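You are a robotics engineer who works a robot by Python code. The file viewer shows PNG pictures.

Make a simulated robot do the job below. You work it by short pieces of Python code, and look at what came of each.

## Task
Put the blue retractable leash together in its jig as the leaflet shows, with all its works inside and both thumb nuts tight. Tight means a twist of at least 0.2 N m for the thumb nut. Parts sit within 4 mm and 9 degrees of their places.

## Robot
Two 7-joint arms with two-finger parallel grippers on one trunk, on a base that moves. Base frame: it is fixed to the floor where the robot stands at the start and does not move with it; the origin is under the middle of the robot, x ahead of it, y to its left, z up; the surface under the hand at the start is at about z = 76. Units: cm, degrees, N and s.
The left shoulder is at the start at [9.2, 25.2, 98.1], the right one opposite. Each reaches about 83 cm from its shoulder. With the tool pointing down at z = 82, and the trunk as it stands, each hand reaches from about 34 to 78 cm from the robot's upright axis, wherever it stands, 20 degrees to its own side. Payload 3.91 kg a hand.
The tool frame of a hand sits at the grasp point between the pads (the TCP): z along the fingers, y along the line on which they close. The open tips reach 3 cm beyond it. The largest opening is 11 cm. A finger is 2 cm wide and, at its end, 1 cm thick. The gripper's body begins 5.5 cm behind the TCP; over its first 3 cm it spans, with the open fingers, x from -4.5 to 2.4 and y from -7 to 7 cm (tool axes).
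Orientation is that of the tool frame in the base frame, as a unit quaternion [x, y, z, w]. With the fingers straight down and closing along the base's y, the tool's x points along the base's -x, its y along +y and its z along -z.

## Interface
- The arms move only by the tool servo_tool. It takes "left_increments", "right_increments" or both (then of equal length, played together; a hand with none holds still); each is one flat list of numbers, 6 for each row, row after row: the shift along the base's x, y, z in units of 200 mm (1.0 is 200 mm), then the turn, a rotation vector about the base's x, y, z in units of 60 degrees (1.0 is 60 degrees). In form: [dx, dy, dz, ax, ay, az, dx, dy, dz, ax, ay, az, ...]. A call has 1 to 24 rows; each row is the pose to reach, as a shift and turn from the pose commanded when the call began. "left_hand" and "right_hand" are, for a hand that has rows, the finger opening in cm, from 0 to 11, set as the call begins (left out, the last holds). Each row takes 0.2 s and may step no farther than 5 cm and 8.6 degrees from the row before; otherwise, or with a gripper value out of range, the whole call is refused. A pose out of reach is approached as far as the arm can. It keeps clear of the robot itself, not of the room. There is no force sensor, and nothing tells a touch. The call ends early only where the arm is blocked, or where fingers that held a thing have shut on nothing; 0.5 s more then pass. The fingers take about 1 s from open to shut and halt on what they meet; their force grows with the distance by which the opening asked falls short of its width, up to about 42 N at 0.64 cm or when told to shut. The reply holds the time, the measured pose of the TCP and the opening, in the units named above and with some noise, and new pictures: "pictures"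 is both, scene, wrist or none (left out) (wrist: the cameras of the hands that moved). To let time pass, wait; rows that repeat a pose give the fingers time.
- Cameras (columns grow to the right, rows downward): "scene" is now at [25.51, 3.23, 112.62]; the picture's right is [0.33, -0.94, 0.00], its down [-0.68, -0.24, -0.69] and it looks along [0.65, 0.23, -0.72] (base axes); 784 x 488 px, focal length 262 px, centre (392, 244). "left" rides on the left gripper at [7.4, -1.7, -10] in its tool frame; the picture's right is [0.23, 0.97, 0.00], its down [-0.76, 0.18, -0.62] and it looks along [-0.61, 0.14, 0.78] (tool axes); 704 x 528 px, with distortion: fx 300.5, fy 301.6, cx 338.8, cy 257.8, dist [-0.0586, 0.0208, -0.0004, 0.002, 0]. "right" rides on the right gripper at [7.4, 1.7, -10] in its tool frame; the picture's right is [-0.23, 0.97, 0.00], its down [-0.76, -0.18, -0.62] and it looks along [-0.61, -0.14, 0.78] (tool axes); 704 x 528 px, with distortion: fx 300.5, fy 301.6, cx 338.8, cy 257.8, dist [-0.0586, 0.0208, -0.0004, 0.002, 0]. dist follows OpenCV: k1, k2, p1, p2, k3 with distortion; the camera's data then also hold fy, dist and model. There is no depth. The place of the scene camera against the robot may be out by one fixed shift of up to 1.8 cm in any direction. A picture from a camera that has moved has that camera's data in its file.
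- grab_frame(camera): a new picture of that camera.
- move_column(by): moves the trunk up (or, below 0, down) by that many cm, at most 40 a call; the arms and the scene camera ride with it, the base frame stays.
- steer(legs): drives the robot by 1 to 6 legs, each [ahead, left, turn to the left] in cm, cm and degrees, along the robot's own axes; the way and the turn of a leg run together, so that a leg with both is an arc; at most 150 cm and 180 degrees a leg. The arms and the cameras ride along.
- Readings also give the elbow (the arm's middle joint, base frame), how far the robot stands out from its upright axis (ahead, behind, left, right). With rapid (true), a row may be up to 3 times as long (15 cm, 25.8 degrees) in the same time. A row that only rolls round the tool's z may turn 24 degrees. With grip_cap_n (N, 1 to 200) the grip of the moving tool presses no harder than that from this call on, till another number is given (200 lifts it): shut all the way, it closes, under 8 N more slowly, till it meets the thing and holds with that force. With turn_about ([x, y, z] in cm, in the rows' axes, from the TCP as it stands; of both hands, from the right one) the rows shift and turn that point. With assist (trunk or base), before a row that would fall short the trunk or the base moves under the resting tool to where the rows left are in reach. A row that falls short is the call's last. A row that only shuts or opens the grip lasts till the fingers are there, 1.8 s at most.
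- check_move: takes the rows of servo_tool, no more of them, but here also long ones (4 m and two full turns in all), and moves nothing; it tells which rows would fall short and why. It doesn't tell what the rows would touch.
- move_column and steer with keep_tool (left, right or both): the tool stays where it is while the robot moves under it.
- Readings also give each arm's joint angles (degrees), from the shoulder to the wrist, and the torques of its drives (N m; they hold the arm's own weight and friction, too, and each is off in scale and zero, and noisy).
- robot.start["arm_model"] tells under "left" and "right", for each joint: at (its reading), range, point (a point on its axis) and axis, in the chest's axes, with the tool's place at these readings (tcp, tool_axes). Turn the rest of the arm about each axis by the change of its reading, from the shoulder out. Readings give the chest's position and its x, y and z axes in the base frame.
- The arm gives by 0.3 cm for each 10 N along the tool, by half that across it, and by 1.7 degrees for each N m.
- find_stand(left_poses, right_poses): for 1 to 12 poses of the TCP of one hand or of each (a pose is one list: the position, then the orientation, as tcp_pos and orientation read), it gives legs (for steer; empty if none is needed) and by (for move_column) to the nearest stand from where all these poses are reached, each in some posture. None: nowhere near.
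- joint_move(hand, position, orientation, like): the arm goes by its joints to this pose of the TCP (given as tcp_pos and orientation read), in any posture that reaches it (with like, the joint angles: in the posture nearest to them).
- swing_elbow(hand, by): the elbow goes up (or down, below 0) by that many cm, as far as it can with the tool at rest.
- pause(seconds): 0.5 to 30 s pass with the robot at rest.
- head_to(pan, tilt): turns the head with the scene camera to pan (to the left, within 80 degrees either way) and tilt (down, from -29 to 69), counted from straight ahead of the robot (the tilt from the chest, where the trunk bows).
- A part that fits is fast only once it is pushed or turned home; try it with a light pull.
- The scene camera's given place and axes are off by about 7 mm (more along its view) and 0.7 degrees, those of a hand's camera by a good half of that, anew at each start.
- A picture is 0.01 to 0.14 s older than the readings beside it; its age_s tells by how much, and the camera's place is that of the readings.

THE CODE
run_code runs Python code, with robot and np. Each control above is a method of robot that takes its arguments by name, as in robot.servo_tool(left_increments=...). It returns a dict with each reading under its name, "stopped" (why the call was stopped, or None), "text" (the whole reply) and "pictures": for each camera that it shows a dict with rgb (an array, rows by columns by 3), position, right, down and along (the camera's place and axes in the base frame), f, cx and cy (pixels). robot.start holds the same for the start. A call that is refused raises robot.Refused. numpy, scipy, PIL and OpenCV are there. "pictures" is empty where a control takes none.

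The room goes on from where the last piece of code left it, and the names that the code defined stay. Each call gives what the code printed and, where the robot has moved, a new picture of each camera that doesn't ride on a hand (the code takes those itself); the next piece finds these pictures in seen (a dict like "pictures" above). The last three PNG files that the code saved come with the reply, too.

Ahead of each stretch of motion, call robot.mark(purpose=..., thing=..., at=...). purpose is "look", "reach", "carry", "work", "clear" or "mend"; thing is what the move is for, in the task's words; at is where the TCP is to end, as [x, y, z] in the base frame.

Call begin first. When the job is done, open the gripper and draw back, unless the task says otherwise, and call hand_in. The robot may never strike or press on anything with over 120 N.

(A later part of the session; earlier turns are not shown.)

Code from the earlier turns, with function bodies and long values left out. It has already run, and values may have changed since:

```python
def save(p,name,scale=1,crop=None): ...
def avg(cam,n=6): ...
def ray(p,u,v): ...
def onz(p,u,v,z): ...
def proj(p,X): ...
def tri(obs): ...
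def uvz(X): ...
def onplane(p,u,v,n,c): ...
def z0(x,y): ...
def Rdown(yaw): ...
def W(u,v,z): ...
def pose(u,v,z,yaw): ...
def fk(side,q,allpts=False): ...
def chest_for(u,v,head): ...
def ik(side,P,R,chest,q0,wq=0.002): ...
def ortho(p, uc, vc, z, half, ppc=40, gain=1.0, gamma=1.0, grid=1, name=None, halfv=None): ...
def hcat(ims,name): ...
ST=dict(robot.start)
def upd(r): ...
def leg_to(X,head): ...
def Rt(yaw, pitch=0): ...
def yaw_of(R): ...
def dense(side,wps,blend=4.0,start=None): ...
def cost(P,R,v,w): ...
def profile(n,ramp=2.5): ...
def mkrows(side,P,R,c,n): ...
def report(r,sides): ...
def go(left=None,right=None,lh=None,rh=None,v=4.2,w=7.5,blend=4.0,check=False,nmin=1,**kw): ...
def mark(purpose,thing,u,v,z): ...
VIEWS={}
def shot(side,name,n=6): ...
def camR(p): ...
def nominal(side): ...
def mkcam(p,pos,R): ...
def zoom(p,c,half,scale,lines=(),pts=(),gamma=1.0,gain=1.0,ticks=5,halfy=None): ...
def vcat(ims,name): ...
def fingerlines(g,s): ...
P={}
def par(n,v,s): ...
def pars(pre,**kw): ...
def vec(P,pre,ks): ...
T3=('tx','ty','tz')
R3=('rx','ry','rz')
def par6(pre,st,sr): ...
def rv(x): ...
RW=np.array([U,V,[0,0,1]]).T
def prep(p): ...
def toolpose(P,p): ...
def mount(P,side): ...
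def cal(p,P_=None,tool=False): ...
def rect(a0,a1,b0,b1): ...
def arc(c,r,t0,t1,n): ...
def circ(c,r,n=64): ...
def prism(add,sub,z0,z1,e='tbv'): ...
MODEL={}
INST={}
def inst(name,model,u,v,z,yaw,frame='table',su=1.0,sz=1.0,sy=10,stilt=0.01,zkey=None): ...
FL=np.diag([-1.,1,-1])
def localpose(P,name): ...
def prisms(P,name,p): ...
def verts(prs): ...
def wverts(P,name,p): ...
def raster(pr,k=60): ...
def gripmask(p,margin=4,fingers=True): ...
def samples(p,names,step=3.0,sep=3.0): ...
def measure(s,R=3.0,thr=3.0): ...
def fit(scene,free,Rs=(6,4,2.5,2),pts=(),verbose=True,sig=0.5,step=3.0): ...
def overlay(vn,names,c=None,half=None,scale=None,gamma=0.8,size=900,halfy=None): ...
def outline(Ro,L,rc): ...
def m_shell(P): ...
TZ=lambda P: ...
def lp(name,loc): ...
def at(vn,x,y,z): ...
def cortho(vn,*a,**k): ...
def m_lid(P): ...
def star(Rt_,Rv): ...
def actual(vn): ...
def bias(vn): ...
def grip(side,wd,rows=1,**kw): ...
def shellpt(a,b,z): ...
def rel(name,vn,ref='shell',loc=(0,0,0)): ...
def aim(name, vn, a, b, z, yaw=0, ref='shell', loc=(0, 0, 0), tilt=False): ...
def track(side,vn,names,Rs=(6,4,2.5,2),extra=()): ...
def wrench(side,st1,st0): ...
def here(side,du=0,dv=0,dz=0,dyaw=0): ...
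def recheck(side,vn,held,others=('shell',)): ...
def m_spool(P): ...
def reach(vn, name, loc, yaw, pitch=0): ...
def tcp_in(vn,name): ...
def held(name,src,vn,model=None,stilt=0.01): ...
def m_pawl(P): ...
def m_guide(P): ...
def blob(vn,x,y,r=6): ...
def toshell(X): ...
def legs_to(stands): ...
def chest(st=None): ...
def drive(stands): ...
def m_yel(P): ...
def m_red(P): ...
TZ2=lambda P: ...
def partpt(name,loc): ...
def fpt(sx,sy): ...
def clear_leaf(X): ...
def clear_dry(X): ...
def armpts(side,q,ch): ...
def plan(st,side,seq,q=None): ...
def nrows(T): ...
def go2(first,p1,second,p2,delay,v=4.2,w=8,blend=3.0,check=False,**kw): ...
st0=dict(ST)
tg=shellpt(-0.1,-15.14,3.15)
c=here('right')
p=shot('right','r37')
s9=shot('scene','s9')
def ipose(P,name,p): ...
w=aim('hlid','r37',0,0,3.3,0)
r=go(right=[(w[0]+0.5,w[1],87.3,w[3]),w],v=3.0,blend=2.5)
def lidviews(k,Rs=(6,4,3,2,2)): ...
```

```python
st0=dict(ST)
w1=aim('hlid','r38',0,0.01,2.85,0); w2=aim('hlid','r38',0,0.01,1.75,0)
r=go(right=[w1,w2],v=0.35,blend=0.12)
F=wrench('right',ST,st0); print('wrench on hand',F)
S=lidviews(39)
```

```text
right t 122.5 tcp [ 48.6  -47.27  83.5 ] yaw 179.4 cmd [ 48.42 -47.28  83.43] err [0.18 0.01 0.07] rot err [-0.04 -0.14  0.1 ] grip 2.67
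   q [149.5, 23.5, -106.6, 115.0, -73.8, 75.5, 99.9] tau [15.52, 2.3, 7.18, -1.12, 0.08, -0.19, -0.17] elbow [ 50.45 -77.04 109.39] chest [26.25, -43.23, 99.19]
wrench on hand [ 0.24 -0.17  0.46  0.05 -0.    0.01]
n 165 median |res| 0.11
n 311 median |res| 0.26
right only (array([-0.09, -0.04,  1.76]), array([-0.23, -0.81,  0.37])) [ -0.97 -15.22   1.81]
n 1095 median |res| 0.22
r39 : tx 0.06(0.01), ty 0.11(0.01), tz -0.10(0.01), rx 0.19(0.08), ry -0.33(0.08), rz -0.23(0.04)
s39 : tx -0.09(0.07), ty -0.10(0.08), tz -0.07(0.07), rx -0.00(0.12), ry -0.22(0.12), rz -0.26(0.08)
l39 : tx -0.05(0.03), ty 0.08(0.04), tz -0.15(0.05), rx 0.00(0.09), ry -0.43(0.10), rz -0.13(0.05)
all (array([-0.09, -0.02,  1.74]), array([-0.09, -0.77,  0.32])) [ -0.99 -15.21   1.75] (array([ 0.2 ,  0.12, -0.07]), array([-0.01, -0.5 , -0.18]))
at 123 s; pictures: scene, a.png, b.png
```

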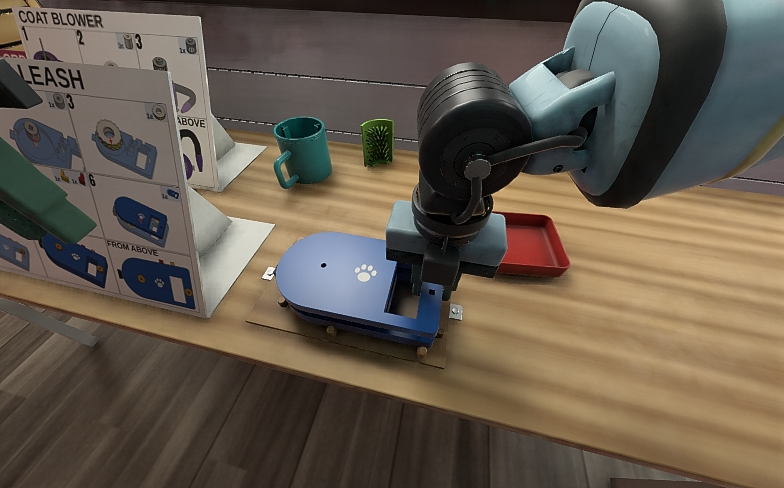

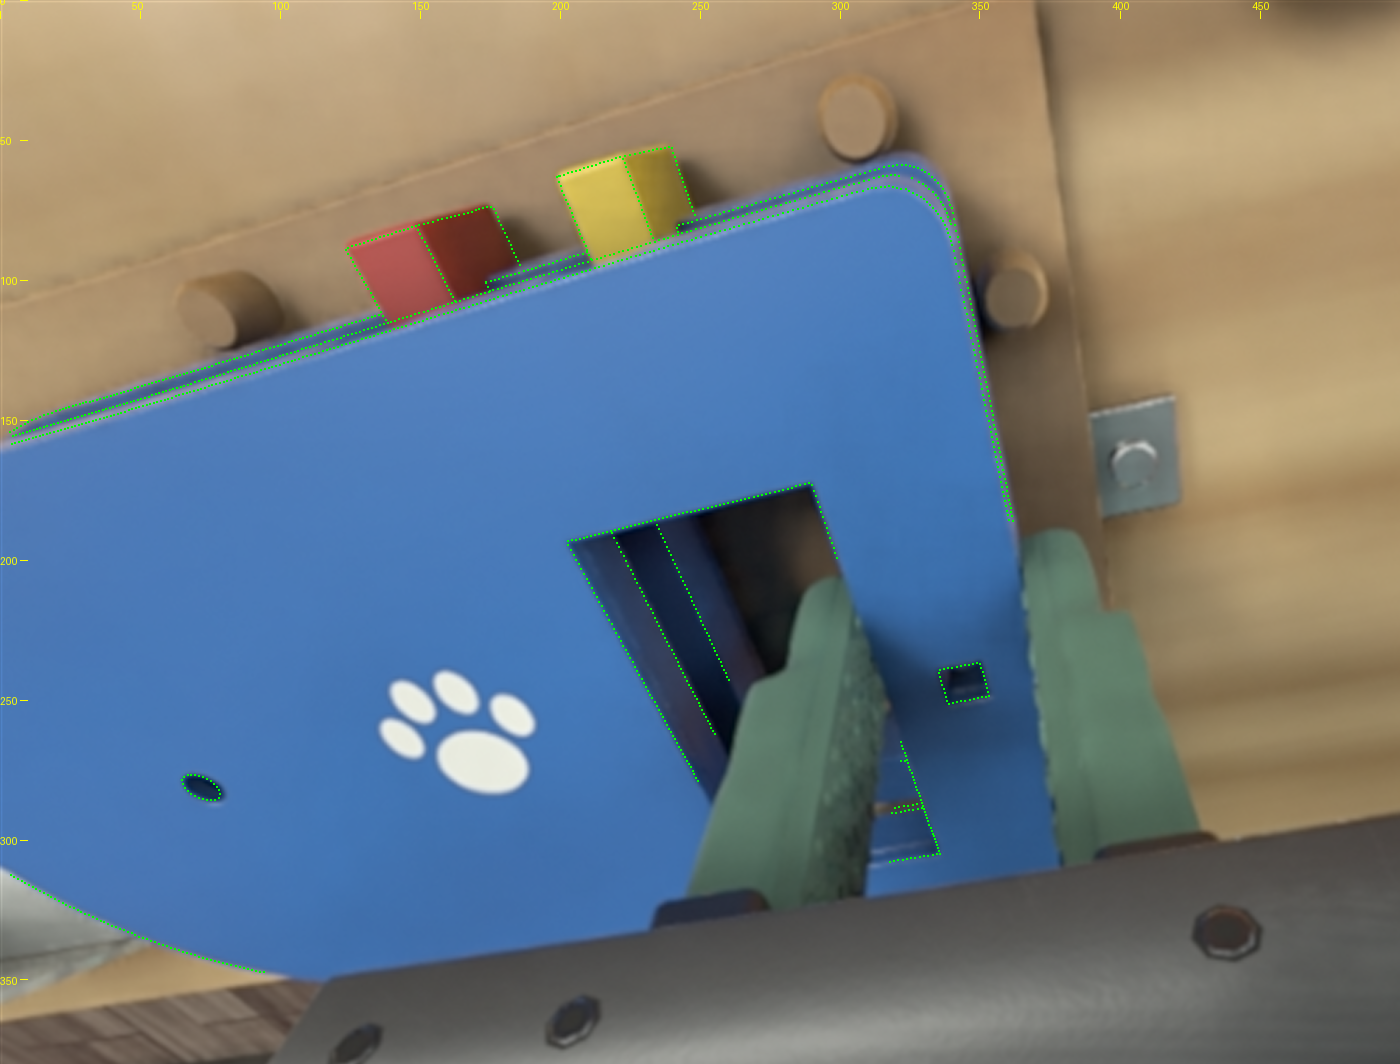

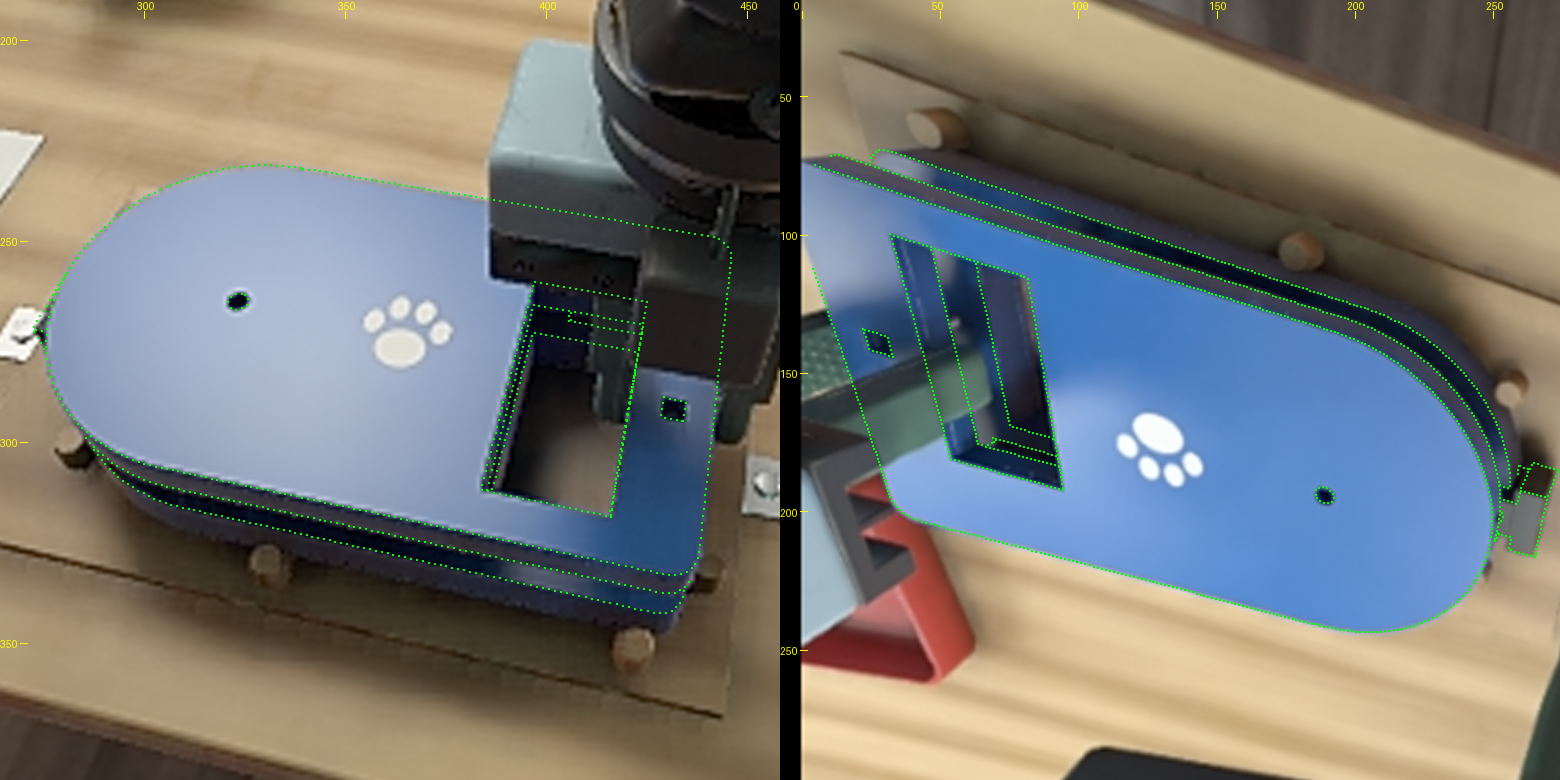

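```python
DW=[(7.05,-2.95),(7.05,-15.1),(4.0,-17.15),(-7.05,-2.95),(-7.05,-15.1),(-4.5,5.4)]
pars('dw',r=(0.5,.1),z=(-0.8,.4))
for i,(a,b) in enumerate(DW): par('dw.a%d'%i,a,.3); par('dw.b%d'%i,b,.3)
MODEL['dow']=lambda P:[prism([circ((P['dw.a%d'%i],P['dw.b%d'%i]),P['dw.r'],24)],[],-2.3,P['dw.z'],'t') for i in range(len(DW))]
inst('dow','dow',0,0,0,0,frame='shell',su=0.01,sz=0.01,sy=0.01)
for i,o in enumerate([[('r32',249,160),('r34',231,175),('r25',371,168)],[('r32',458,107),('r34',479,132),('r38',311,42)],[('r32',496,153),('r38',363,98),('l6',243,128),('r25',239,140)],[('r5',257,56),('r13',231,103),('s7',331,330)],[('r5',70,114),('r18',137,43),('s7',422.5,350.5)],[('r5',420,67),('r13',372,44),('s3',395,367)]]):
    X,res=tri([(cal(VIEWS[v]),x,y) for v,x,y in o]); s_=toshell(X); print(i,s_,res); P['dw.a%d'%i]=s_[0]; P['dw.b%d'%i]=s_[1]
P['dw.z']=-0.9
fit({v:['-shell','dow'] for v in ('r32','r33','r34','r25','r5','r13','r18','r19','l6','l5','s8')},['dw'],Rs=(3,2,2),step=2)
overlay('r34',['-shell','dow'],c=(370,150),half=180,halfy=70,scale=4).save('c.png')
def lidfit(k,reset=True):
    rn,sn,ln='r%d'%k,'s%d'%k,'l%d'%k
    if reset:
        for kk,x in zip(T3+R3,(0,0.1,-0.05,0,0,-0.4)): P[rn+'.'+kk]=x
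    S={rn:['-shell','dow','pyel','pred','-hlid']}
    fit(S,[rn],Rs=(6,4,3,2,2),verbose=2,step=2); print('right only',rel('hlid',rn),rel('hlid',rn,loc=(-0.98,-15.18,0))[0])
    VIEWS[sn]['mask']=[[(383,150),(520,150),(520,300),(443,300),(440,283),(423,283),(421,297),(410,297),(408,266),(383,262)]]
    for n in (sn,ln): S[n]=['shell','dow','-pspool','hlid@'+rn]
    fit(S,list(S),Rs=(3,2,2),verbose=2,step=2); print('all',rel('hlid',rn),rel('hlid',rn,loc=(-0.98,-15.18,0))[0],bias(rn))
    return S
S=lidfit(38); S=lidfit(39)
overlay('r39',S['r39'],c=(220,100),half=200,halfy=90,scale=3.8).save('a.png')
```

```text
0 [ 7.15 -3.09 -1.2 ] [[0.3, -2.2], [1.1, 2.5], [0.6, 0.3]]
1 [  6.9  -15.14  -0.57] [[0.9, 4.2], [1.7, -7.7], [-1.9, 2.9]]
2 [  3.94 -17.31  -0.9 ] [[-0.5, 0.2], [2.4, 0.8], [0.2, 0.2], [0.9, 0.6]]
3 [-7.08 -3.12 -1.16] [[-0.4, 0.1], [0.3, -0.1], [-0.1, 0.0]]
4 [ -7.04 -15.44  -1.04] [[-1.0, 0.3], [1.7, -0.7], [0.3, -0.0]]
5 [-4.64  5.42 -1.  ] [[-1.2, -0.1], [-0.8, -0.9], [-0.7, -0.5]]
n 674 median |res| 0.35
dw : r 0.49(0.00), z -0.80(0.01), a0 7.02(0.00), b0 -3.08(0.01), a1 7.01(0.00), b1 -15.25(0.01), a2 3.94(0.01), b2 -17.28(0.01), a3 -7.09(0.01), b3 -3.04(0.01), a4 -7.04(0.00), b4 -15.37(0.01), a5 -4.58(0.01), b5 5.41(0.01)
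n 181 median |res| 0.27
r38 : tx -0.02(0.02), ty 0.07(0.01), tz 0.00(0.02), rx -0.09(0.08), ry -0.15(0.16), rz -0.07(0.04)
right only (array([-0.08,  0.11,  3.18]), array([-0.34, -0.54,  0.37])) [ -0.97 -15.07   3.26]
n 1336 median |res| 0.17
r38 : tx -0.00(0.01), ty 0.07(0.01), tz -0.05(0.01), rx 0.10(0.05), ry 0.09(0.06), rz -0.12(0.03)
s38 : tx -0.09(0.06), ty -0.12(0.07), tz -0.06(0.05), rx -0.00(0.11), ry -0.24(0.10), rz -0.24(0.06)
l38 : tx 0.01(0.03), ty 0.10(0.03), tz -0.07(0.04), rx -0.17(0.07), ry -0.16(0.08), rz -0.10(0.04)
all (array([-0.07,  0.12,  3.19]), array([-0.09, -0.36,  0.33])) [ -0.96 -15.06   3.21] (array([ 0.26,  0.09, -0.03]), array([-0.01, -0.09, -0.15]))
n 206 median |res| 0.32
r39 : tx 0.03(0.01), ty 0.09(0.01), tz 0.01(0.02), rx -0.01(0.07), ry -0.37(0.15), rz -0.20(0.04)
right only (array([-0.13, -0.05,  1.8 ]), array([-0.29, -0.75,  0.34])) [ -1.02 -15.23   1.86]
n 1364 median |res| 0.19
r39 : tx 0.03(0.01), ty 0.10(0.01), tz -0.06(0.01), rx 0.18(0.05), ry -0.15(0.06), rz -0.23(0.03)
s39 : tx -0.13(0.06), ty -0.14(0.08), tz -0.11(0.06), rx 0.08(0.12), ry -0.30(0.11), rz -0.23(0.07)
l39 : tx -0.04(0.03), ty 0.08(0.03), tz -0.12(0.04), rx -0.03(0.07), ry -0.37(0.08), rz -0.14(0.04)
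all (array([-0.13, -0.02,  1.79]), array([-0.05, -0.6 ,  0.31])) [ -1.02 -15.21   1.79] (array([ 0.17,  0.11, -0.03]), array([ 0.03, -0.33, -0.18]))
at 123 s; pictures: c.png, a.png
```

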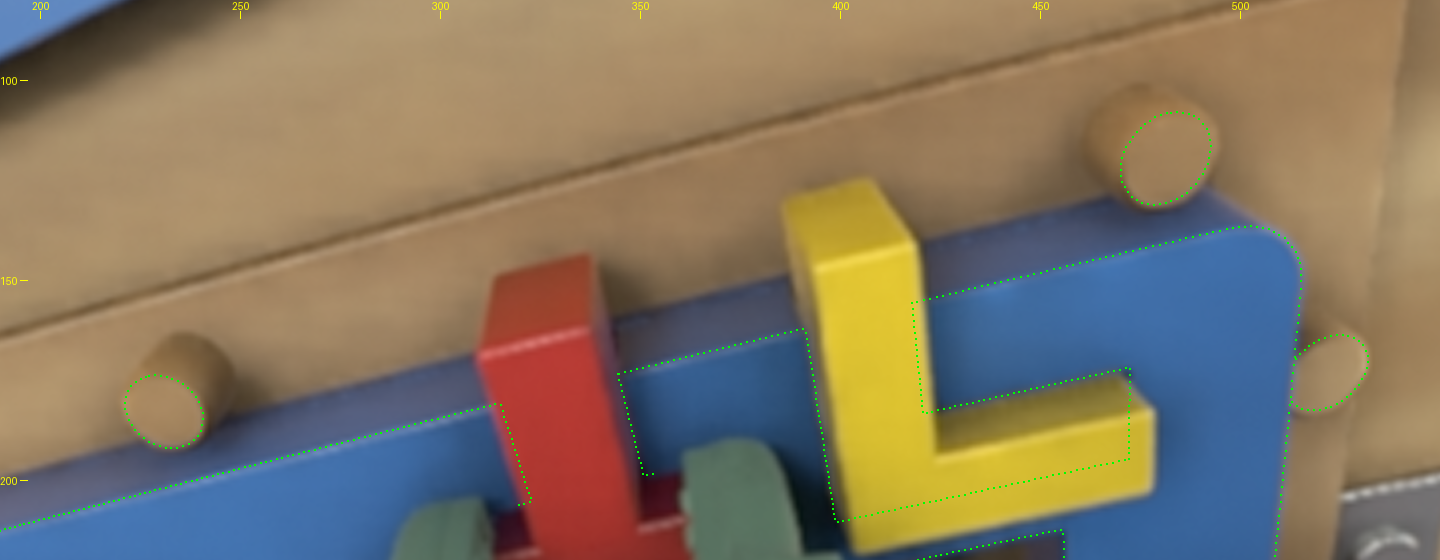

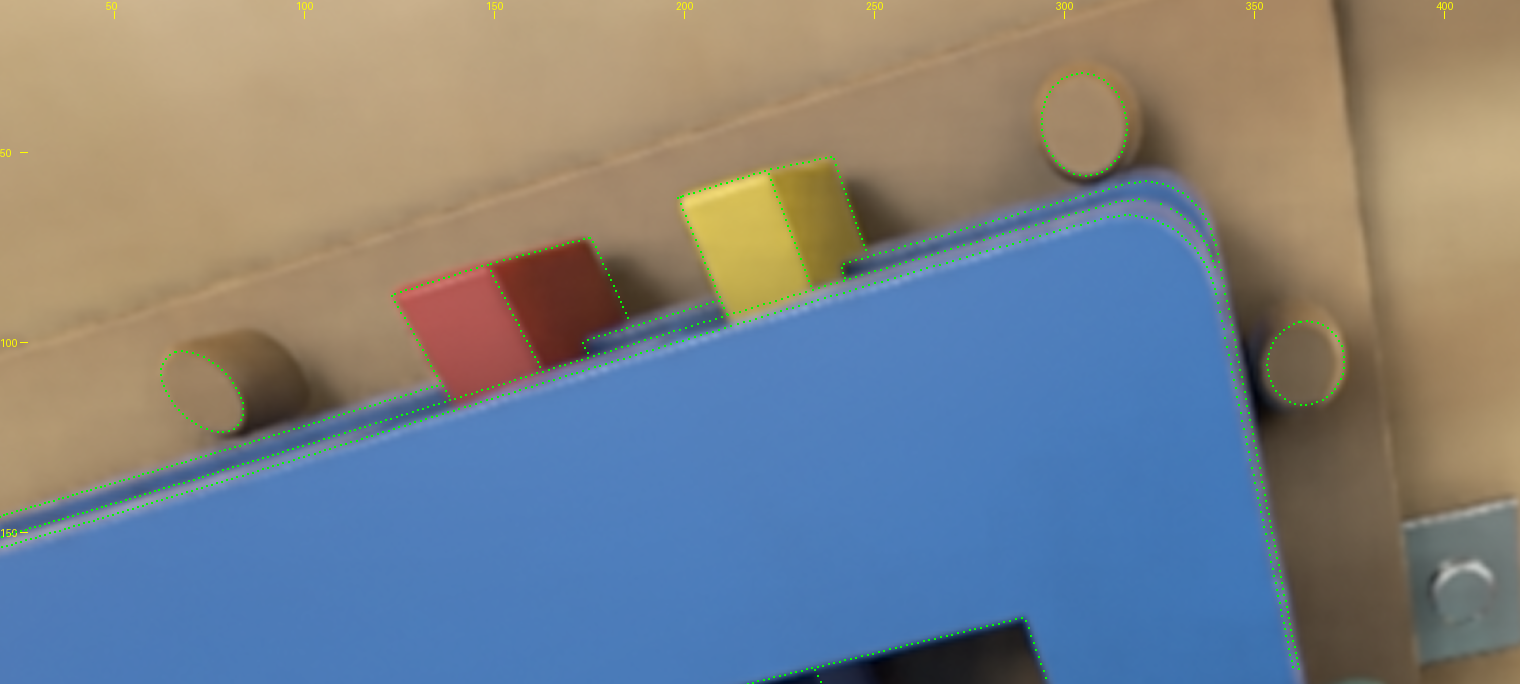

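```python
def lidshots(k):
    rn,sn,ln='r%d'%k,'s%d'%k,'l%d'%k
    for s,n in (('right',rn),('scene',sn),('left',ln)): prep(shot(s,n))
    par6(rn,0.15,0.3); par6(sn,0.15,0.2); par6(ln,0.15,0.2)
    for kk in T3+R3: P[sn+'.'+kk]=P['s38.'+kk]; P[ln+'.'+kk]=P['l38.'+kk]
    INST['hlid@'+rn]=INST['hlid']
w1=aim('hlid','r39',-0.01,0.0,1.55,0); w2=aim('hlid','r39',-0.01,0.0,0.6,0)
r=go(right=[w1,w2],v=0.3,blend=0.08)
F=wrench('right',ST,st0); print('wrench on hand',F)
lidshots(40); fit({'r40':['hlid']},['hlid'],Rs=(3,2)); S=lidfit(40)
hcat([overlay('r40',['hlid'],c=(200,220),half=180,halfy=140,scale=2.2),overlay('s40',S['s40'],c=(360,290),half=100,halfy=78,scale=4)],'a.png')
```

```text
right t 124.3 tcp [ 48.8  -47.15  82.29] yaw 178.8 cmd [ 48.46 -47.25  82.24] err [0.35 0.1  0.05] rot err [-0.27 -0.11 -0.17] grip 2.67
   q [148.4, 23.1, -107.5, 115.0, -75.2, 74.7, 100.8] tau [16.01, 1.68, 7.43, -1.27, 0.16, -0.05, -0.16] elbow [ 50.63 -76.8  109.11] chest [26.25, -43.21, 99.18]
wrench on hand [ 0.37 -1.45 -0.75  0.44 -0.03  0.02]
n 196 median |res| 0.21
hlid : u -0.23(0.01), v -15.07(0.01), z -3.05(0.01), yaw 179.63(0.06), ra 0.08(0.05), rb 0.01(0.12)
n 211 median |res| 0.34
r40 : tx -0.02(0.01), ty 0.02(0.01), tz 0.01(0.02), rx -0.04(0.07), ry -0.43(0.15), rz -0.13(0.04)
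right only (array([ 0.12, -0.1 ,  0.6 ]), array([-0.68, -0.6 , -0.32])) [ -0.95 -15.27   0.77]
n 964 median |res| 0.15
r40 : tx -0.01(0.01), ty 0.03(0.01), tz -0.04(0.01), rx 0.09(0.05), ry -0.08(0.08), rz -0.12(0.03)
s40 : tx -0.08(0.07), ty -0.08(0.08), tz -0.03(0.06), rx -0.07(0.12), ry -0.27(0.12), rz -0.20(0.08)
l40 : tx 0.00(0.03), ty 0.13(0.04), tz -0.03(0.05), rx -0.29(0.08), ry -0.19(0.09), rz -0.11(0.05)
all (array([ 0.12, -0.07,  0.61]), array([-0.45, -0.3 , -0.31])) [ -0.94 -15.25   0.72] (array([ 0.22,  0.11, -0.02]), array([-0.27, -0.22, -0.35]))
at 124 s; pictures: scene, a.png
```

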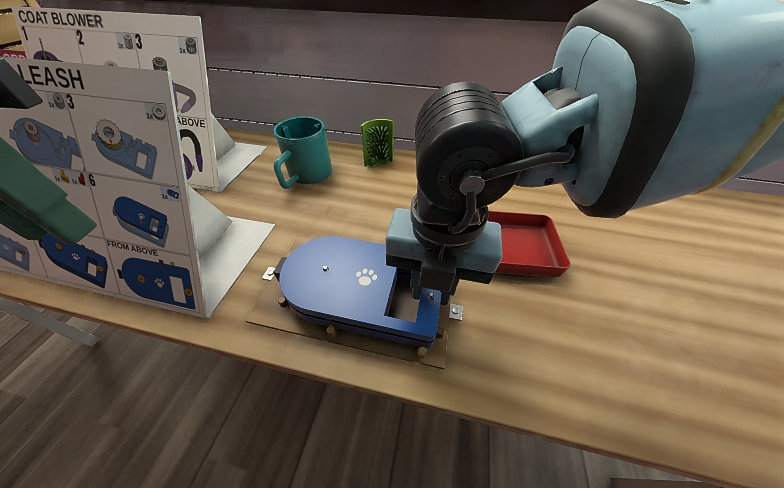

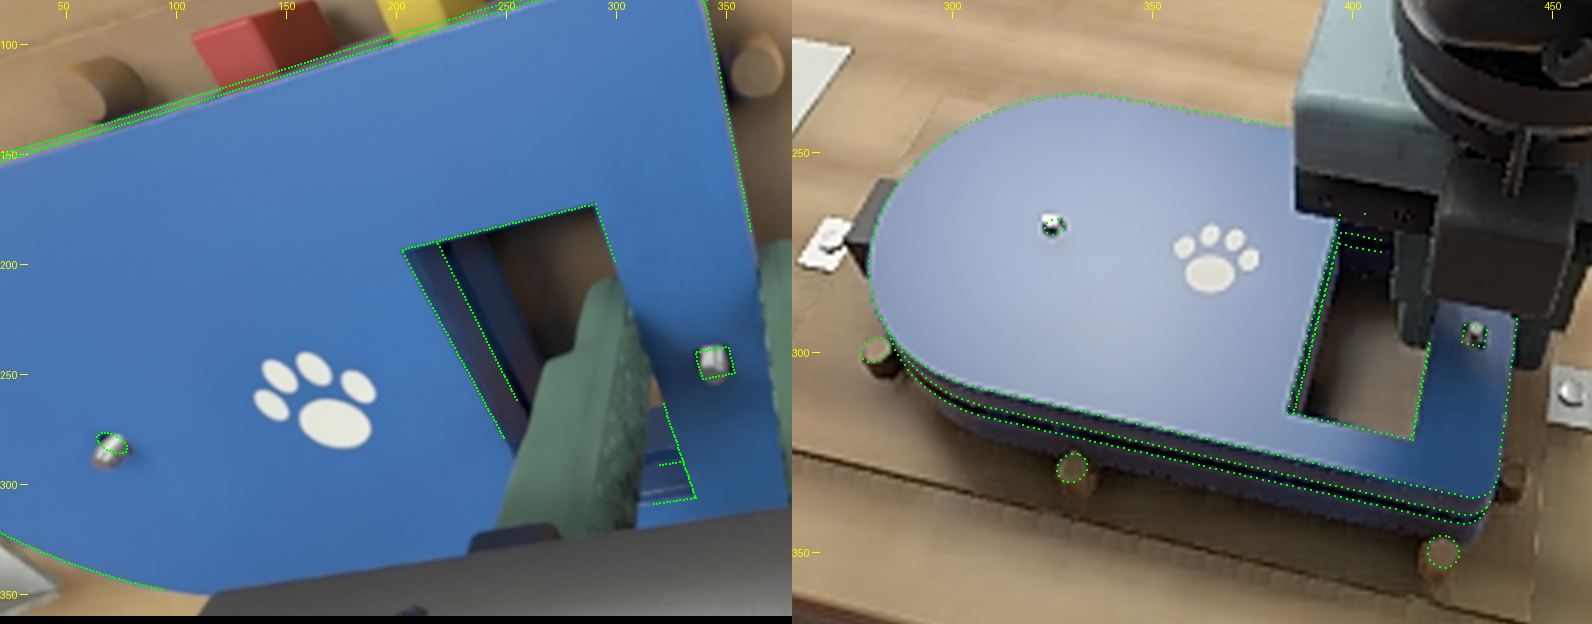

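```python
w2=aim('hlid','r40',0.05,-0.04,-0.3,-0.15)
mark('work','press the blue lid down on the shell',*w2[:3])
r=go(right=[w2],v=0.35)
F=wrench('right',ST,st0); print('wrench on hand',F)
lidshots(41); S=lidfit(41)
hcat([zoom(VIEWS['r41'],(200,200),180,2.2,halfy=160,ticks=50),zoom(VIEWS['s41'],(360,300),100,4,halfy=88,ticks=50,gamma=0.7)],'a.png')
```

```text
right t 125.2 tcp [ 48.81 -47.21  81.69] yaw 178.7 cmd [ 48.43 -47.22  81.34] err [0.37 0.02 0.35] rot err [-0.15 -0.12 -0.44] grip 2.67
   q [147.8, 23.2, -107.8, 115.1, -76.1, 74.2, 101.1] tau [12.45, 0.72, 5.08, -1.01, -0.27, -0.38, -0.22] elbow [ 50.72 -76.79 108.56] chest [26.22, -43.25, 99.2]
wrench on hand [-0.8  -3.87  9.48  0.49  0.11 -0.04]
n 226 median |res| 0.38
r41 : tx -0.01(0.01), ty -0.00(0.01), tz -0.00(0.02), rx -0.07(0.06), ry -0.50(0.14), rz -0.12(0.04)
right only (array([ 0.1 , -0.12,  0.08]), array([-0.54, -0.65, -0.34])) [ -0.97 -15.29   0.21]
n 1250 median |res| 0.21
r41 : tx -0.02(0.00), ty 0.00(0.01), tz -0.09(0.01), rx 0.10(0.05), ry -0.56(0.07), rz 0.02(0.03)
s41 : tx -0.17(0.07), ty -0.10(0.08), tz -0.07(0.07), rx -0.14(0.12), ry -0.38(0.12), rz -0.08(0.07)
l41 : tx -0.19(0.03), ty 0.09(0.04), tz -0.14(0.05), rx -0.25(0.08), ry -0.53(0.09), rz 0.03(0.05)
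all (array([ 0.07, -0.1 ,  0.03]), array([-0.38, -0.76, -0.21])) [ -0.97 -15.28   0.11] (array([0.2 , 0.04, 0.29]), array([-0.21, -0.68, -0.4 ]))
at 125 s; pictures: scene, a.png
```

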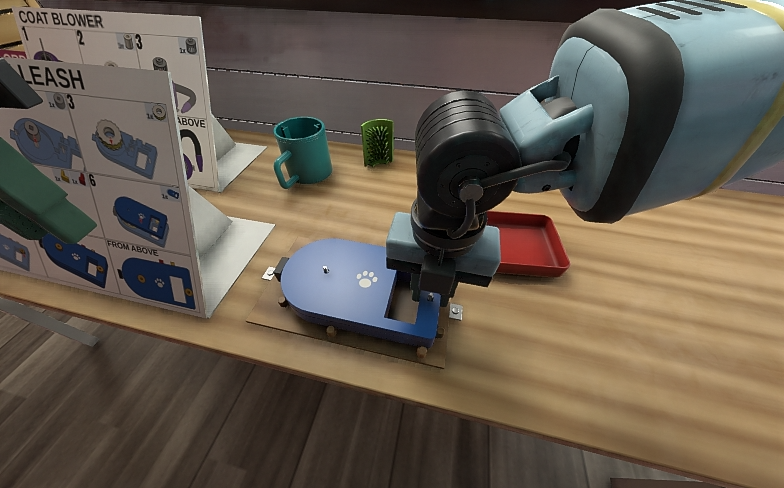

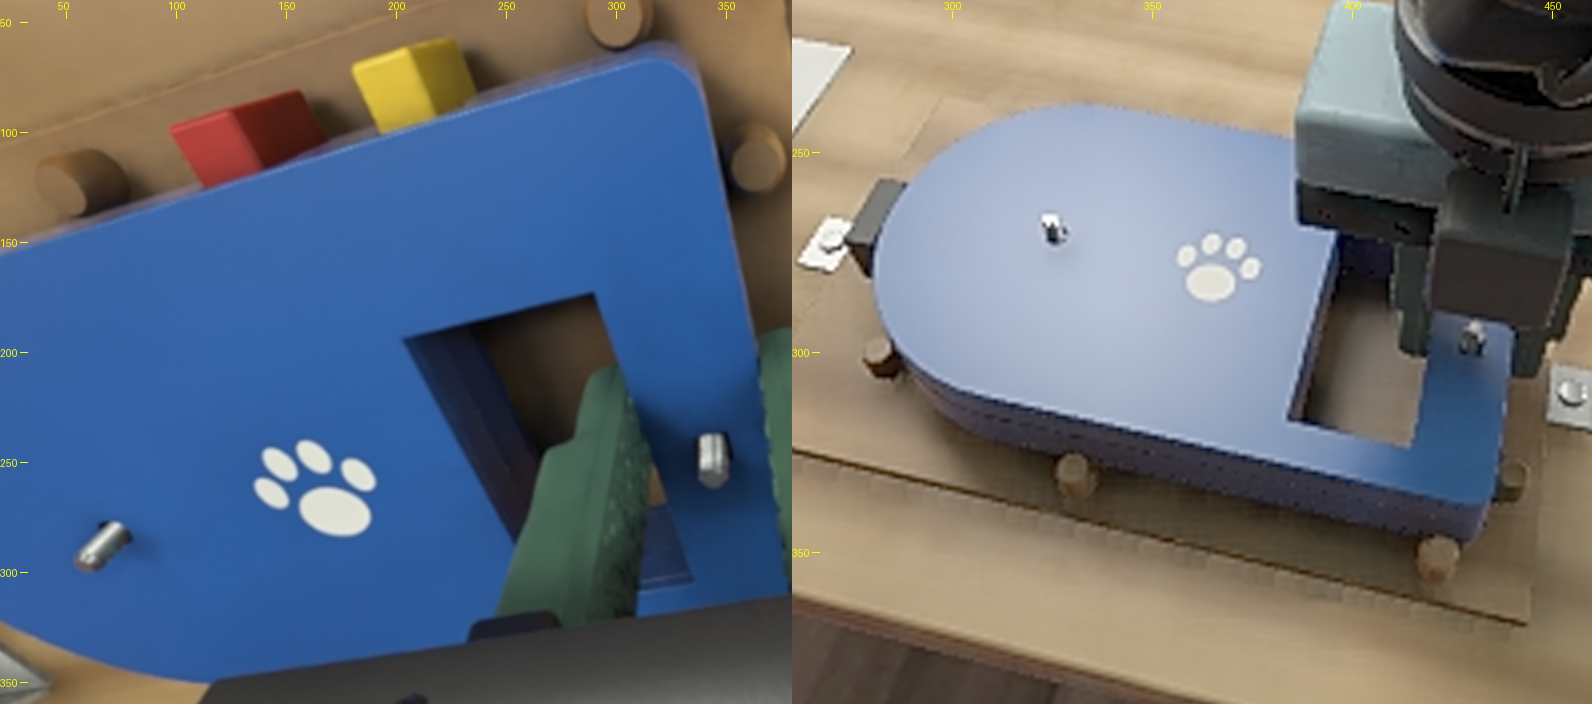

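```python
mark('clear','blue lid',48.5,-62,100)
r=grip('right',4.0)
c=here('right')
r=go(right=[(c[0],c[1],86,c[3]),(48.5,-52,94,-130),(48.5,-62,100,-60)],blend=2.0,w=8.2)
s42=shot('scene','s42'); prep(s42); l42=shot('left','l42'); prep(l42)
inst('plid','lid',0,0,0,0,frame='shell',su=0.3,sz=0.3,sy=2,stilt=1)
NB=['shell','dow','-pspool','pguide','pyel','pred','plid']
for n in ('s42','l42'):
    par6(n,0.15,0.2)
    for kk in T3+R3: P[n+'.'+kk]=P[n[0]+'38.'+kk]
fit({'s42':NB,'l42':NB},['s42','l42','plid'],Rs=(3,2,2),step=2)
hcat([overlay('s42',NB,size=780),overlay('l42',NB,size=780)],'a.png')
def clear_leaf(X):
    X=uvz(X); k=0.025*(np.clip(X[1],-17,26)+17); a=np.array([40.4+k,75.8]); b=np.array([55.5+k,102.3]); t=np.clip((X[[0,2]]-a)@(b-a)/((b-a)@(b-a)),0,1); d=np.linalg.norm(X[[0,2]]-a-t*(b-a))
    return np.hypot(d,max(0,-17-X[1],X[1]-26))
print('leaflet left bottom',at('r26',88,141,75.9))
for st in [(9,74,16),(10,77,16),(9,76,12)]:
    print(st)
    plan(st,'left',[(70.5,70.5,85,40),(70.5,70.5,79,40)])
    plan(st,'right',[(60,52,95,-45),(71.9,50.9,85,-20),(71.9,50.9,79,-20)])
```

```text
right t 126.0 tcp [ 48.75 -47.22  81.43] yaw 179.2 cmd [ 48.43 -47.22  81.34] err [0.32 0.   0.09] rot err [-0.25  0.01  0.02] grip 4.03
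   q [147.5, 23.1, -108.0, 115.2, -76.5, 73.9, 100.8] tau [15.2, 1.82, 6.85, -0.4, 0.04, -0.14, -0.15] elbow [ 50.89 -76.57 108.48] chest [26.25, -43.23, 99.19]
right t 130.2 tcp [ 48.71 -62.06 100.12] yaw -60.2 cmd [ 48.5 -62.  100. ] err [ 0.21 -0.06  0.12] rot err [ 0.52 -0.27 -0.22] grip 4.03
   q [151.7, 48.7, -79.2, 118.8, -60.5, 106.4, -30.8] tau [11.85, -0.76, 5.87, -2.31, 0.08, 0.0, -0.24] elbow [ 45.72 -91.01 109.08] chest [26.21, -43.14, 99.36]
n 1204 median |res| 0.13
plid : u -0.03(0.01), v -0.02(0.01), z 0.11(0.03), yaw -0.02(0.07), ra -0.16(0.11), rb -0.04(0.12)
leaflet left bottom [41.41 24.9  75.9 ]
(9, 74, 16)
   left (70.5, 70.5, 85, 40) [136.  -1. -95.  56. -80.  91. -82.] err 0.0 elbow [ 52.  95. 103.] leaf 47 dryer 171
   left (70.5, 70.5, 79, 40) [130.  -0. -97.  57. -83.  86. -82.] err 0.0 elbow [ 52.  95. 100.] leaf 47 dryer 171
   right (60, 52, 95, -45) [143.  42. -84. 101. -75. 104. -75.] err 0.0 elbow [ 43.  28. 106.] leaf 13 dryer 127
   right (71.9, 50.9, 85, -20) [ 133.   32.  -90.   74.  -86.   95. -119.] err 0.0 elbow [ 47.  33. 101.] leaf 11 dryer 132
   right (71.9, 50.9, 79, -20) [ 128.   32.  -92.   75.  -89.   89. -118.] err 0.0 elbow [47. 33. 99.] leaf 9 dryer 132
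(10, 77, 16)
   left (70.5, 70.5, 85, 40) [136.  -5. -95.  53. -79.  91. -81.] err 0.0 elbow [ 52.  95. 103.] leaf 47 dryer 171
   left (70.5, 70.5, 79, 40) [130.  -5. -98.  54. -82.  86. -80.] err 0.0 elbow [ 52.  95. 100.] leaf 47 dryer 171
   right (60, 52, 95, -45) [143.  47. -83. 103. -75. 105. -77.] err 0.0 elbow [ 42.  29. 105.] leaf 14 dryer 128
   right (71.9, 50.9, 85, -20) [ 133.   36.  -90.   77.  -86.   95. -120.] err 0.0 elbow [ 47.  34. 101.] leaf 11 dryer 133
   right (71.9, 50.9, 79, -20) [ 128.   37.  -92.   78.  -89.   89. -120.] err 0.0 elbow [47. 33. 98.] leaf 10 dryer 132
(9, 76, 12)
   left (70.5, 70.5, 85, 40) [136.   3. -95.  60. -80.  91. -78.] err 0.0 elbow [ 53.  96. 103.] leaf 47 dryer 171
   left (70.5, 70.5, 79, 40) [131.   4. -97.  61. -83.  86. -78.] err 0.0 elbow [ 54.  96. 100.] leaf 47 dryer 171
   right (60, 52, 95, -45) [142.  38. -84.  97. -76. 104. -80.] err 0.0 elbow [ 41.  29. 106.] leaf 15 dryer 129
   right (71.9, 50.9, 85, -20) [ 133.   26.  -90.   68.  -86.   94. -124.] err 0.0 elbow [ 45.  35. 101.] leaf 13 dryer 134
   right (71.9, 50.9, 79, -20) [ 128.   27.  -92.   69.  -89.   89. -123.] err 0.0 elbow [46. 35. 99.] leaf 12 dryer 134
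at 130 s; pictures: scene, a.png
```

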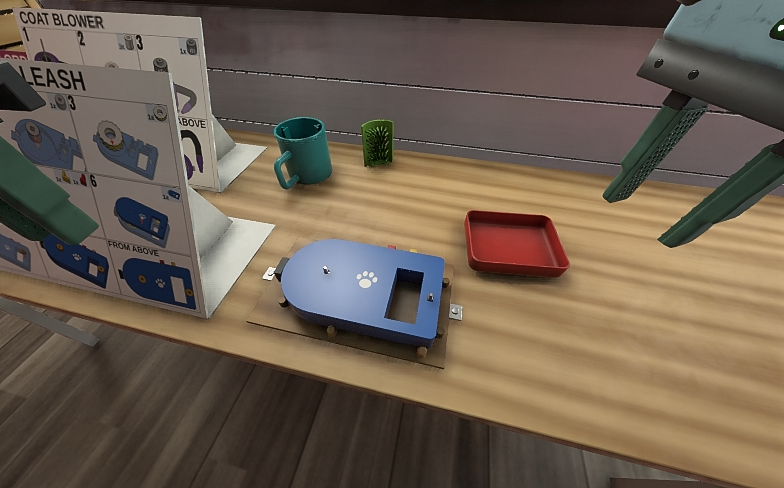

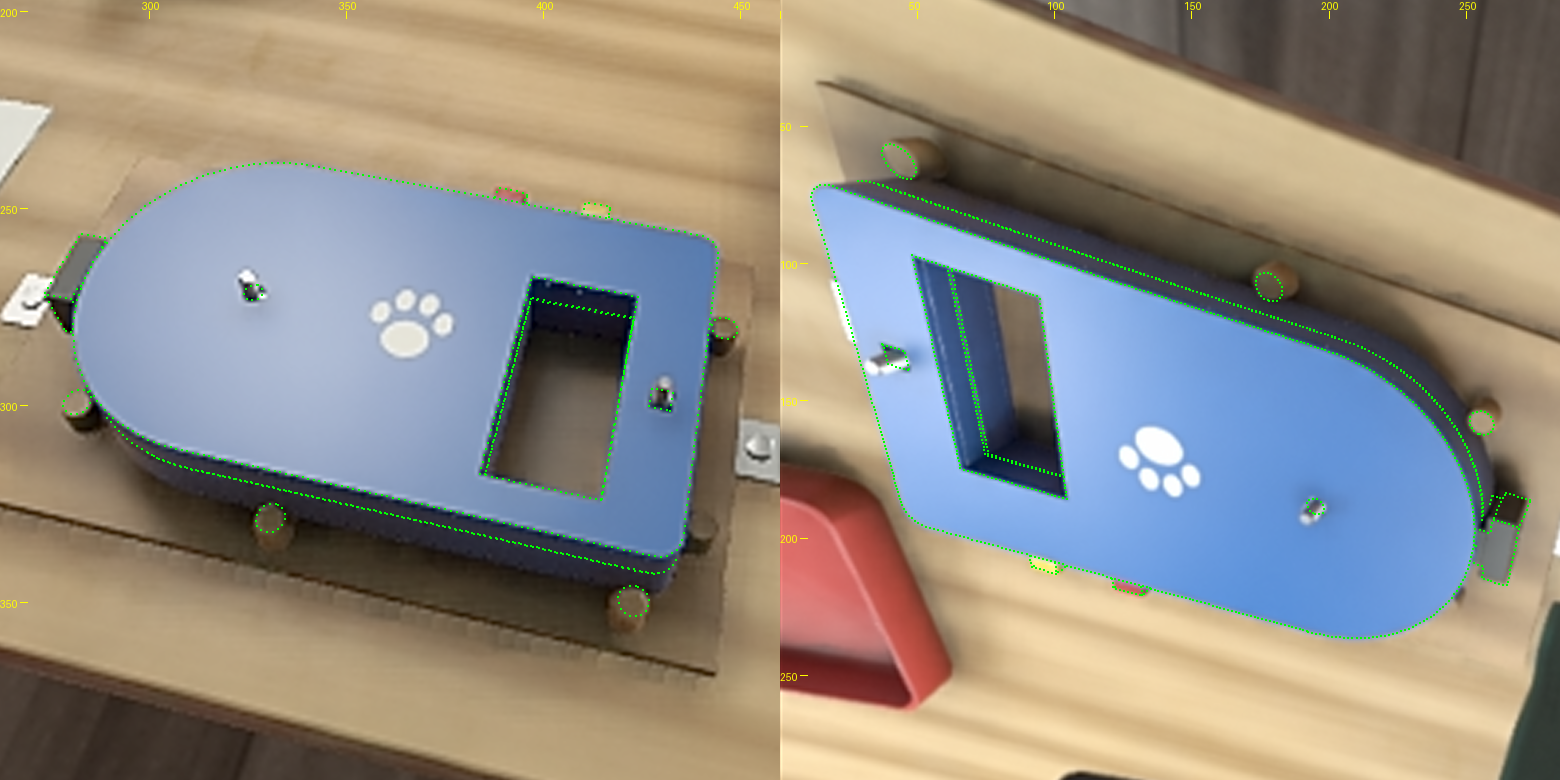

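```python
mark('reach','two thumb nuts',71,61,79)
r=drive([(-3,-22,16),(8.5,77,12.5)])
s43=shot('scene','s43'); prep(s43); l43=shot('left','l43'); prep(l43); r43=shot('right','r43'); prep(r43)
vcat([cortho(n,70,62,77.0,5,50,halfv=15) for n in ('s43','r43','l43')],'a.png')
```

```text
[[ -5.2  29.8 -14.2]
 [  6.   99.5  -3.5]]
left t 142.2 tcp [ 50.05  97.5  100.24] yaw -13.3 cmd [ 49.99  97.31 100.06] err [0.05 0.19 0.18] rot err [ 0.09 -0.04 -0.15] grip 1.97
   q [150.3, 53.6, -76.8, 120.8, -60.1, 109.2, -114.0] tau [14.99, -3.02, 4.92, -3.08, 0.03, -0.01, -0.16] elbow [ 41.99 125.21 107.44] chest [-7.66, 78.13, 99.42]
right t 142.2 tcp [ 46.92  53.33 100.1 ] yaw -78.6 cmd [ 46.6   53.17 100.05] err [0.33 0.15 0.05] rot err [ 0.3  -0.19 -0.46] grip 4.03
   q [151.7, 48.7, -79.3, 118.8, -60.5, 106.4, -30.7] tau [12.14, -0.38, 6.09, -2.03, 0.17, -0.12, -0.2] elbow [ 34.69  26.69 108.96] chest [-7.66, 78.13, 99.42]
stand [ 8.37 77.31  0.  ] 12.0
at 142 s; pictures: scene, a.png
```

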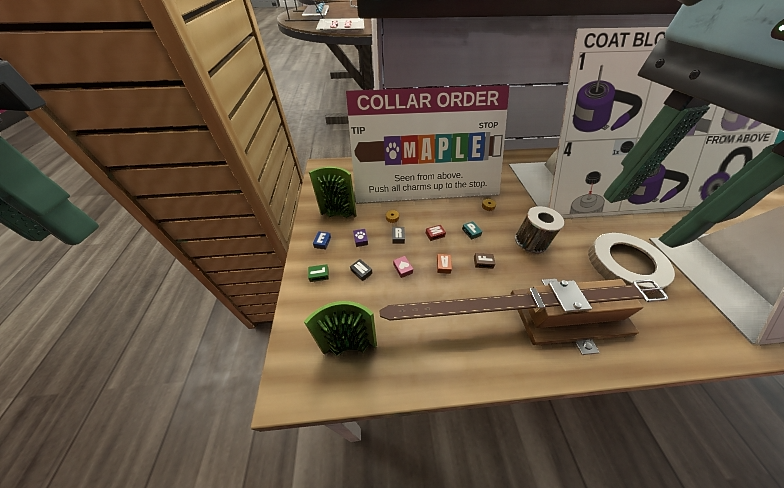

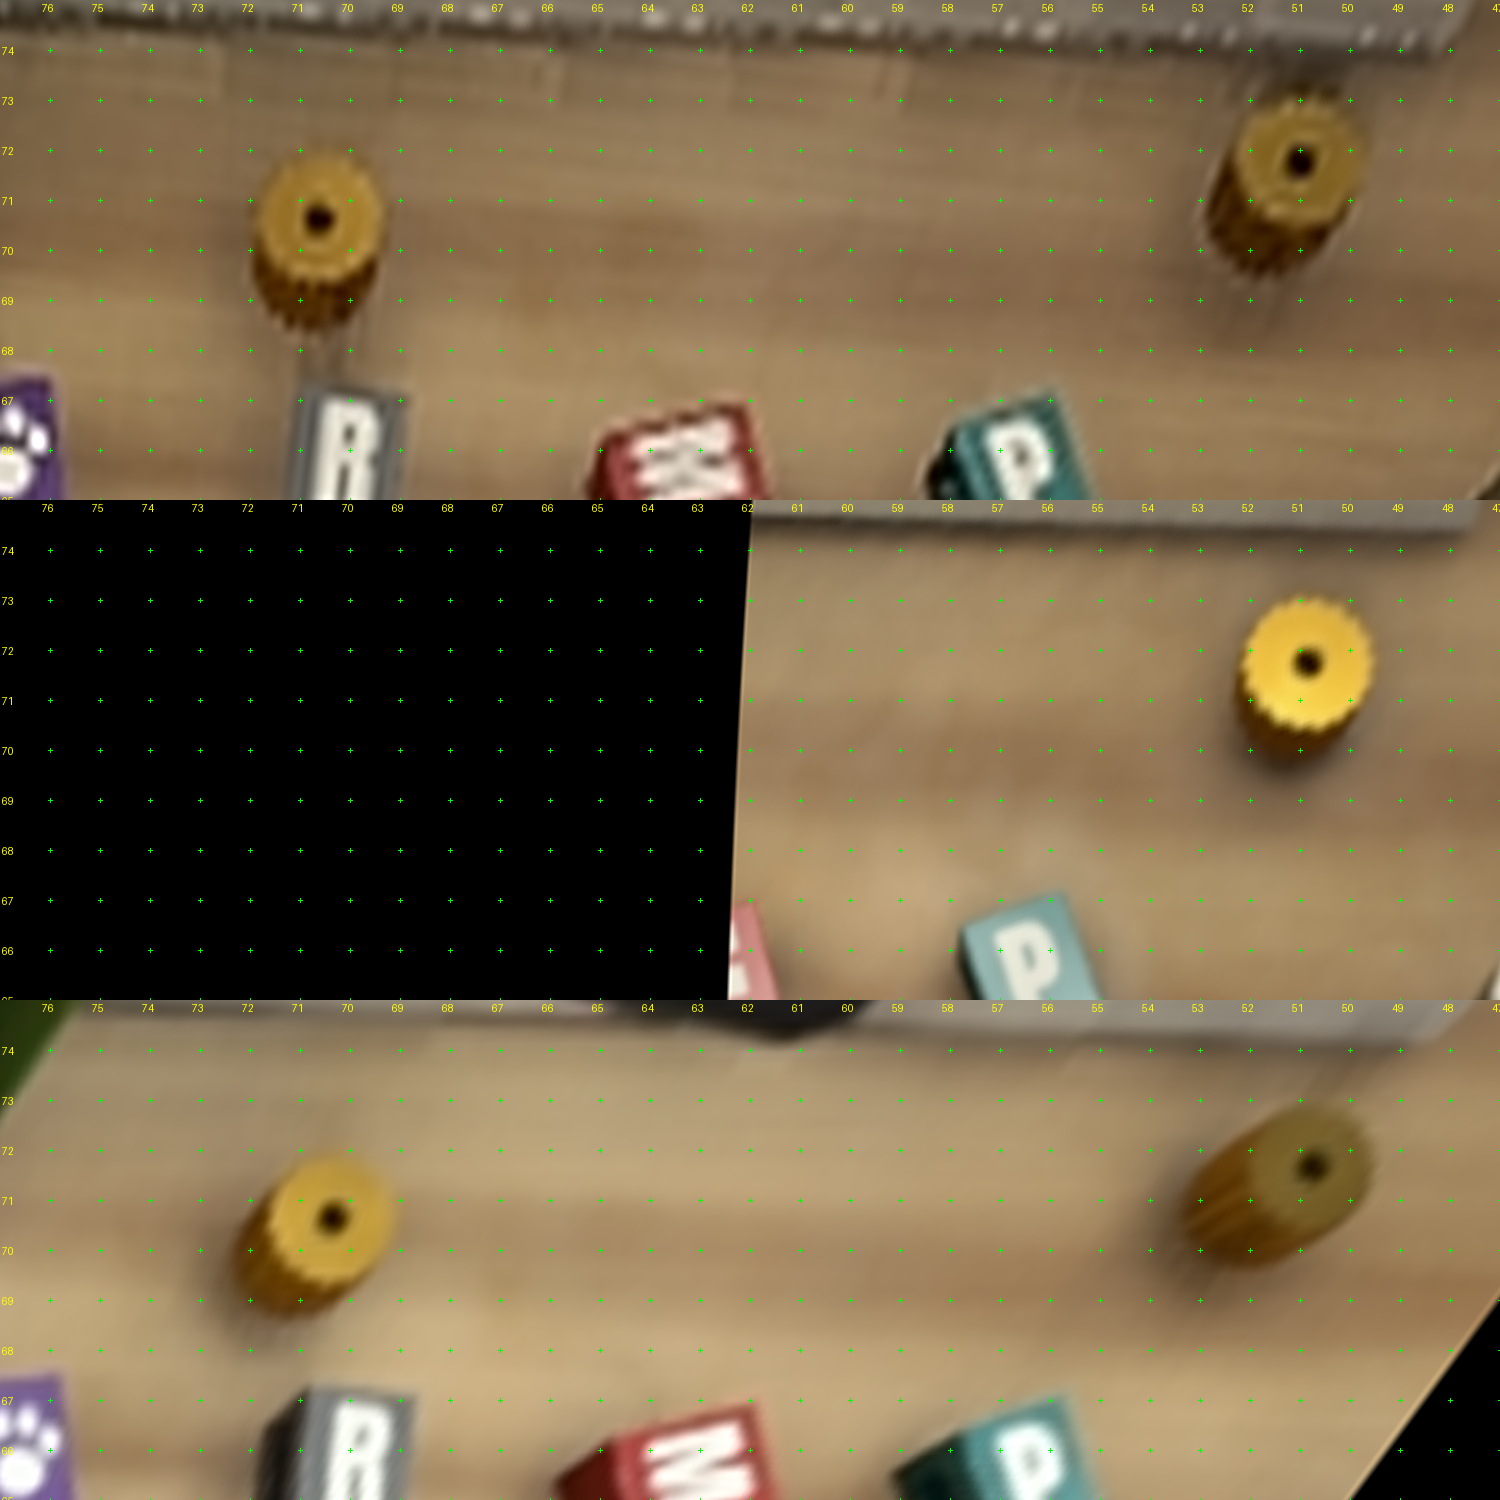

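```python
pars('nt',r=(1.28,.1),h=(1.05,.2),hr=(0.28,.1))
MODEL['nut']=lambda P:[prism([circ((0,0),P['nt.r'],48)],[circ((0,0),P['nt.hr'],24)],0,P['nt.h'],'tb')]
inst('nut1','nut',70.62,70.42,0,0,sz=0.01,sy=0.01,zkey=TZ2); inst('nut2','nut',71.73,50.85,0,0,sz=0.01,sy=0.01,zkey=TZ2)
mark('reach','two thumb nuts',70.6,70.4,79.1)
pl=[(68.5,72.5,92,35),(70.55,70.3,83.3,40)]; pr=[(69.5,51,91,-25),(71.45,50.75,83.4,-20)]
r=go(left=pl,right=pr,lh=3.9,rh=3.9,blend=4,w=8)
l44=shot('left','l44'); prep(l44); r44=shot('right','r44'); prep(r44)
hcat([overlay('l44',['nut1','fing'],c=(352,264),half=352,halfy=264,scale=1.1),overlay('r44',['nut2','fing'],c=(352,264),half=352,halfy=264,scale=1.1)],'a.png')
hcat([overlay('l44',['nut1'],size=700),overlay('r44',['nut2'],size=700)],'b.png')
```

```text
left t 145.1 tcp [70.58 70.45 83.38] yaw 39.7 cmd [70.55 70.3  83.3 ] err [0.03 0.15 0.08] rot err [ 0.16 -0.2  -0.27] grip 3.95
   q [133.6, -0.4, -95.1, 54.6, -81.5, 89.9, -80.4] tau [25.6, 1.52, 4.96, -0.36, -0.12, -0.08, -0.04] elbow [ 52.83  95.74 102.05] chest [-7.69, 78.15, 99.43]
right t 145.1 tcp [71.74 50.84 83.45] yaw -20.4 cmd [71.45 50.75 83.4 ] err [0.29 0.09 0.05] rot err [ 0.43 -0.15 -0.38] grip 4.03
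   q [130.6, 28.0, -89.2, 67.6, -87.5, 93.5, -125.0] tau [20.11, 1.57, 7.0, 1.23, 0.12, -0.12, -0.15] elbow [ 44.92  35.8  100.05] chest [-7.69, 78.15, 99.43]
at 145 s; pictures: scene, a.png, b.png
```

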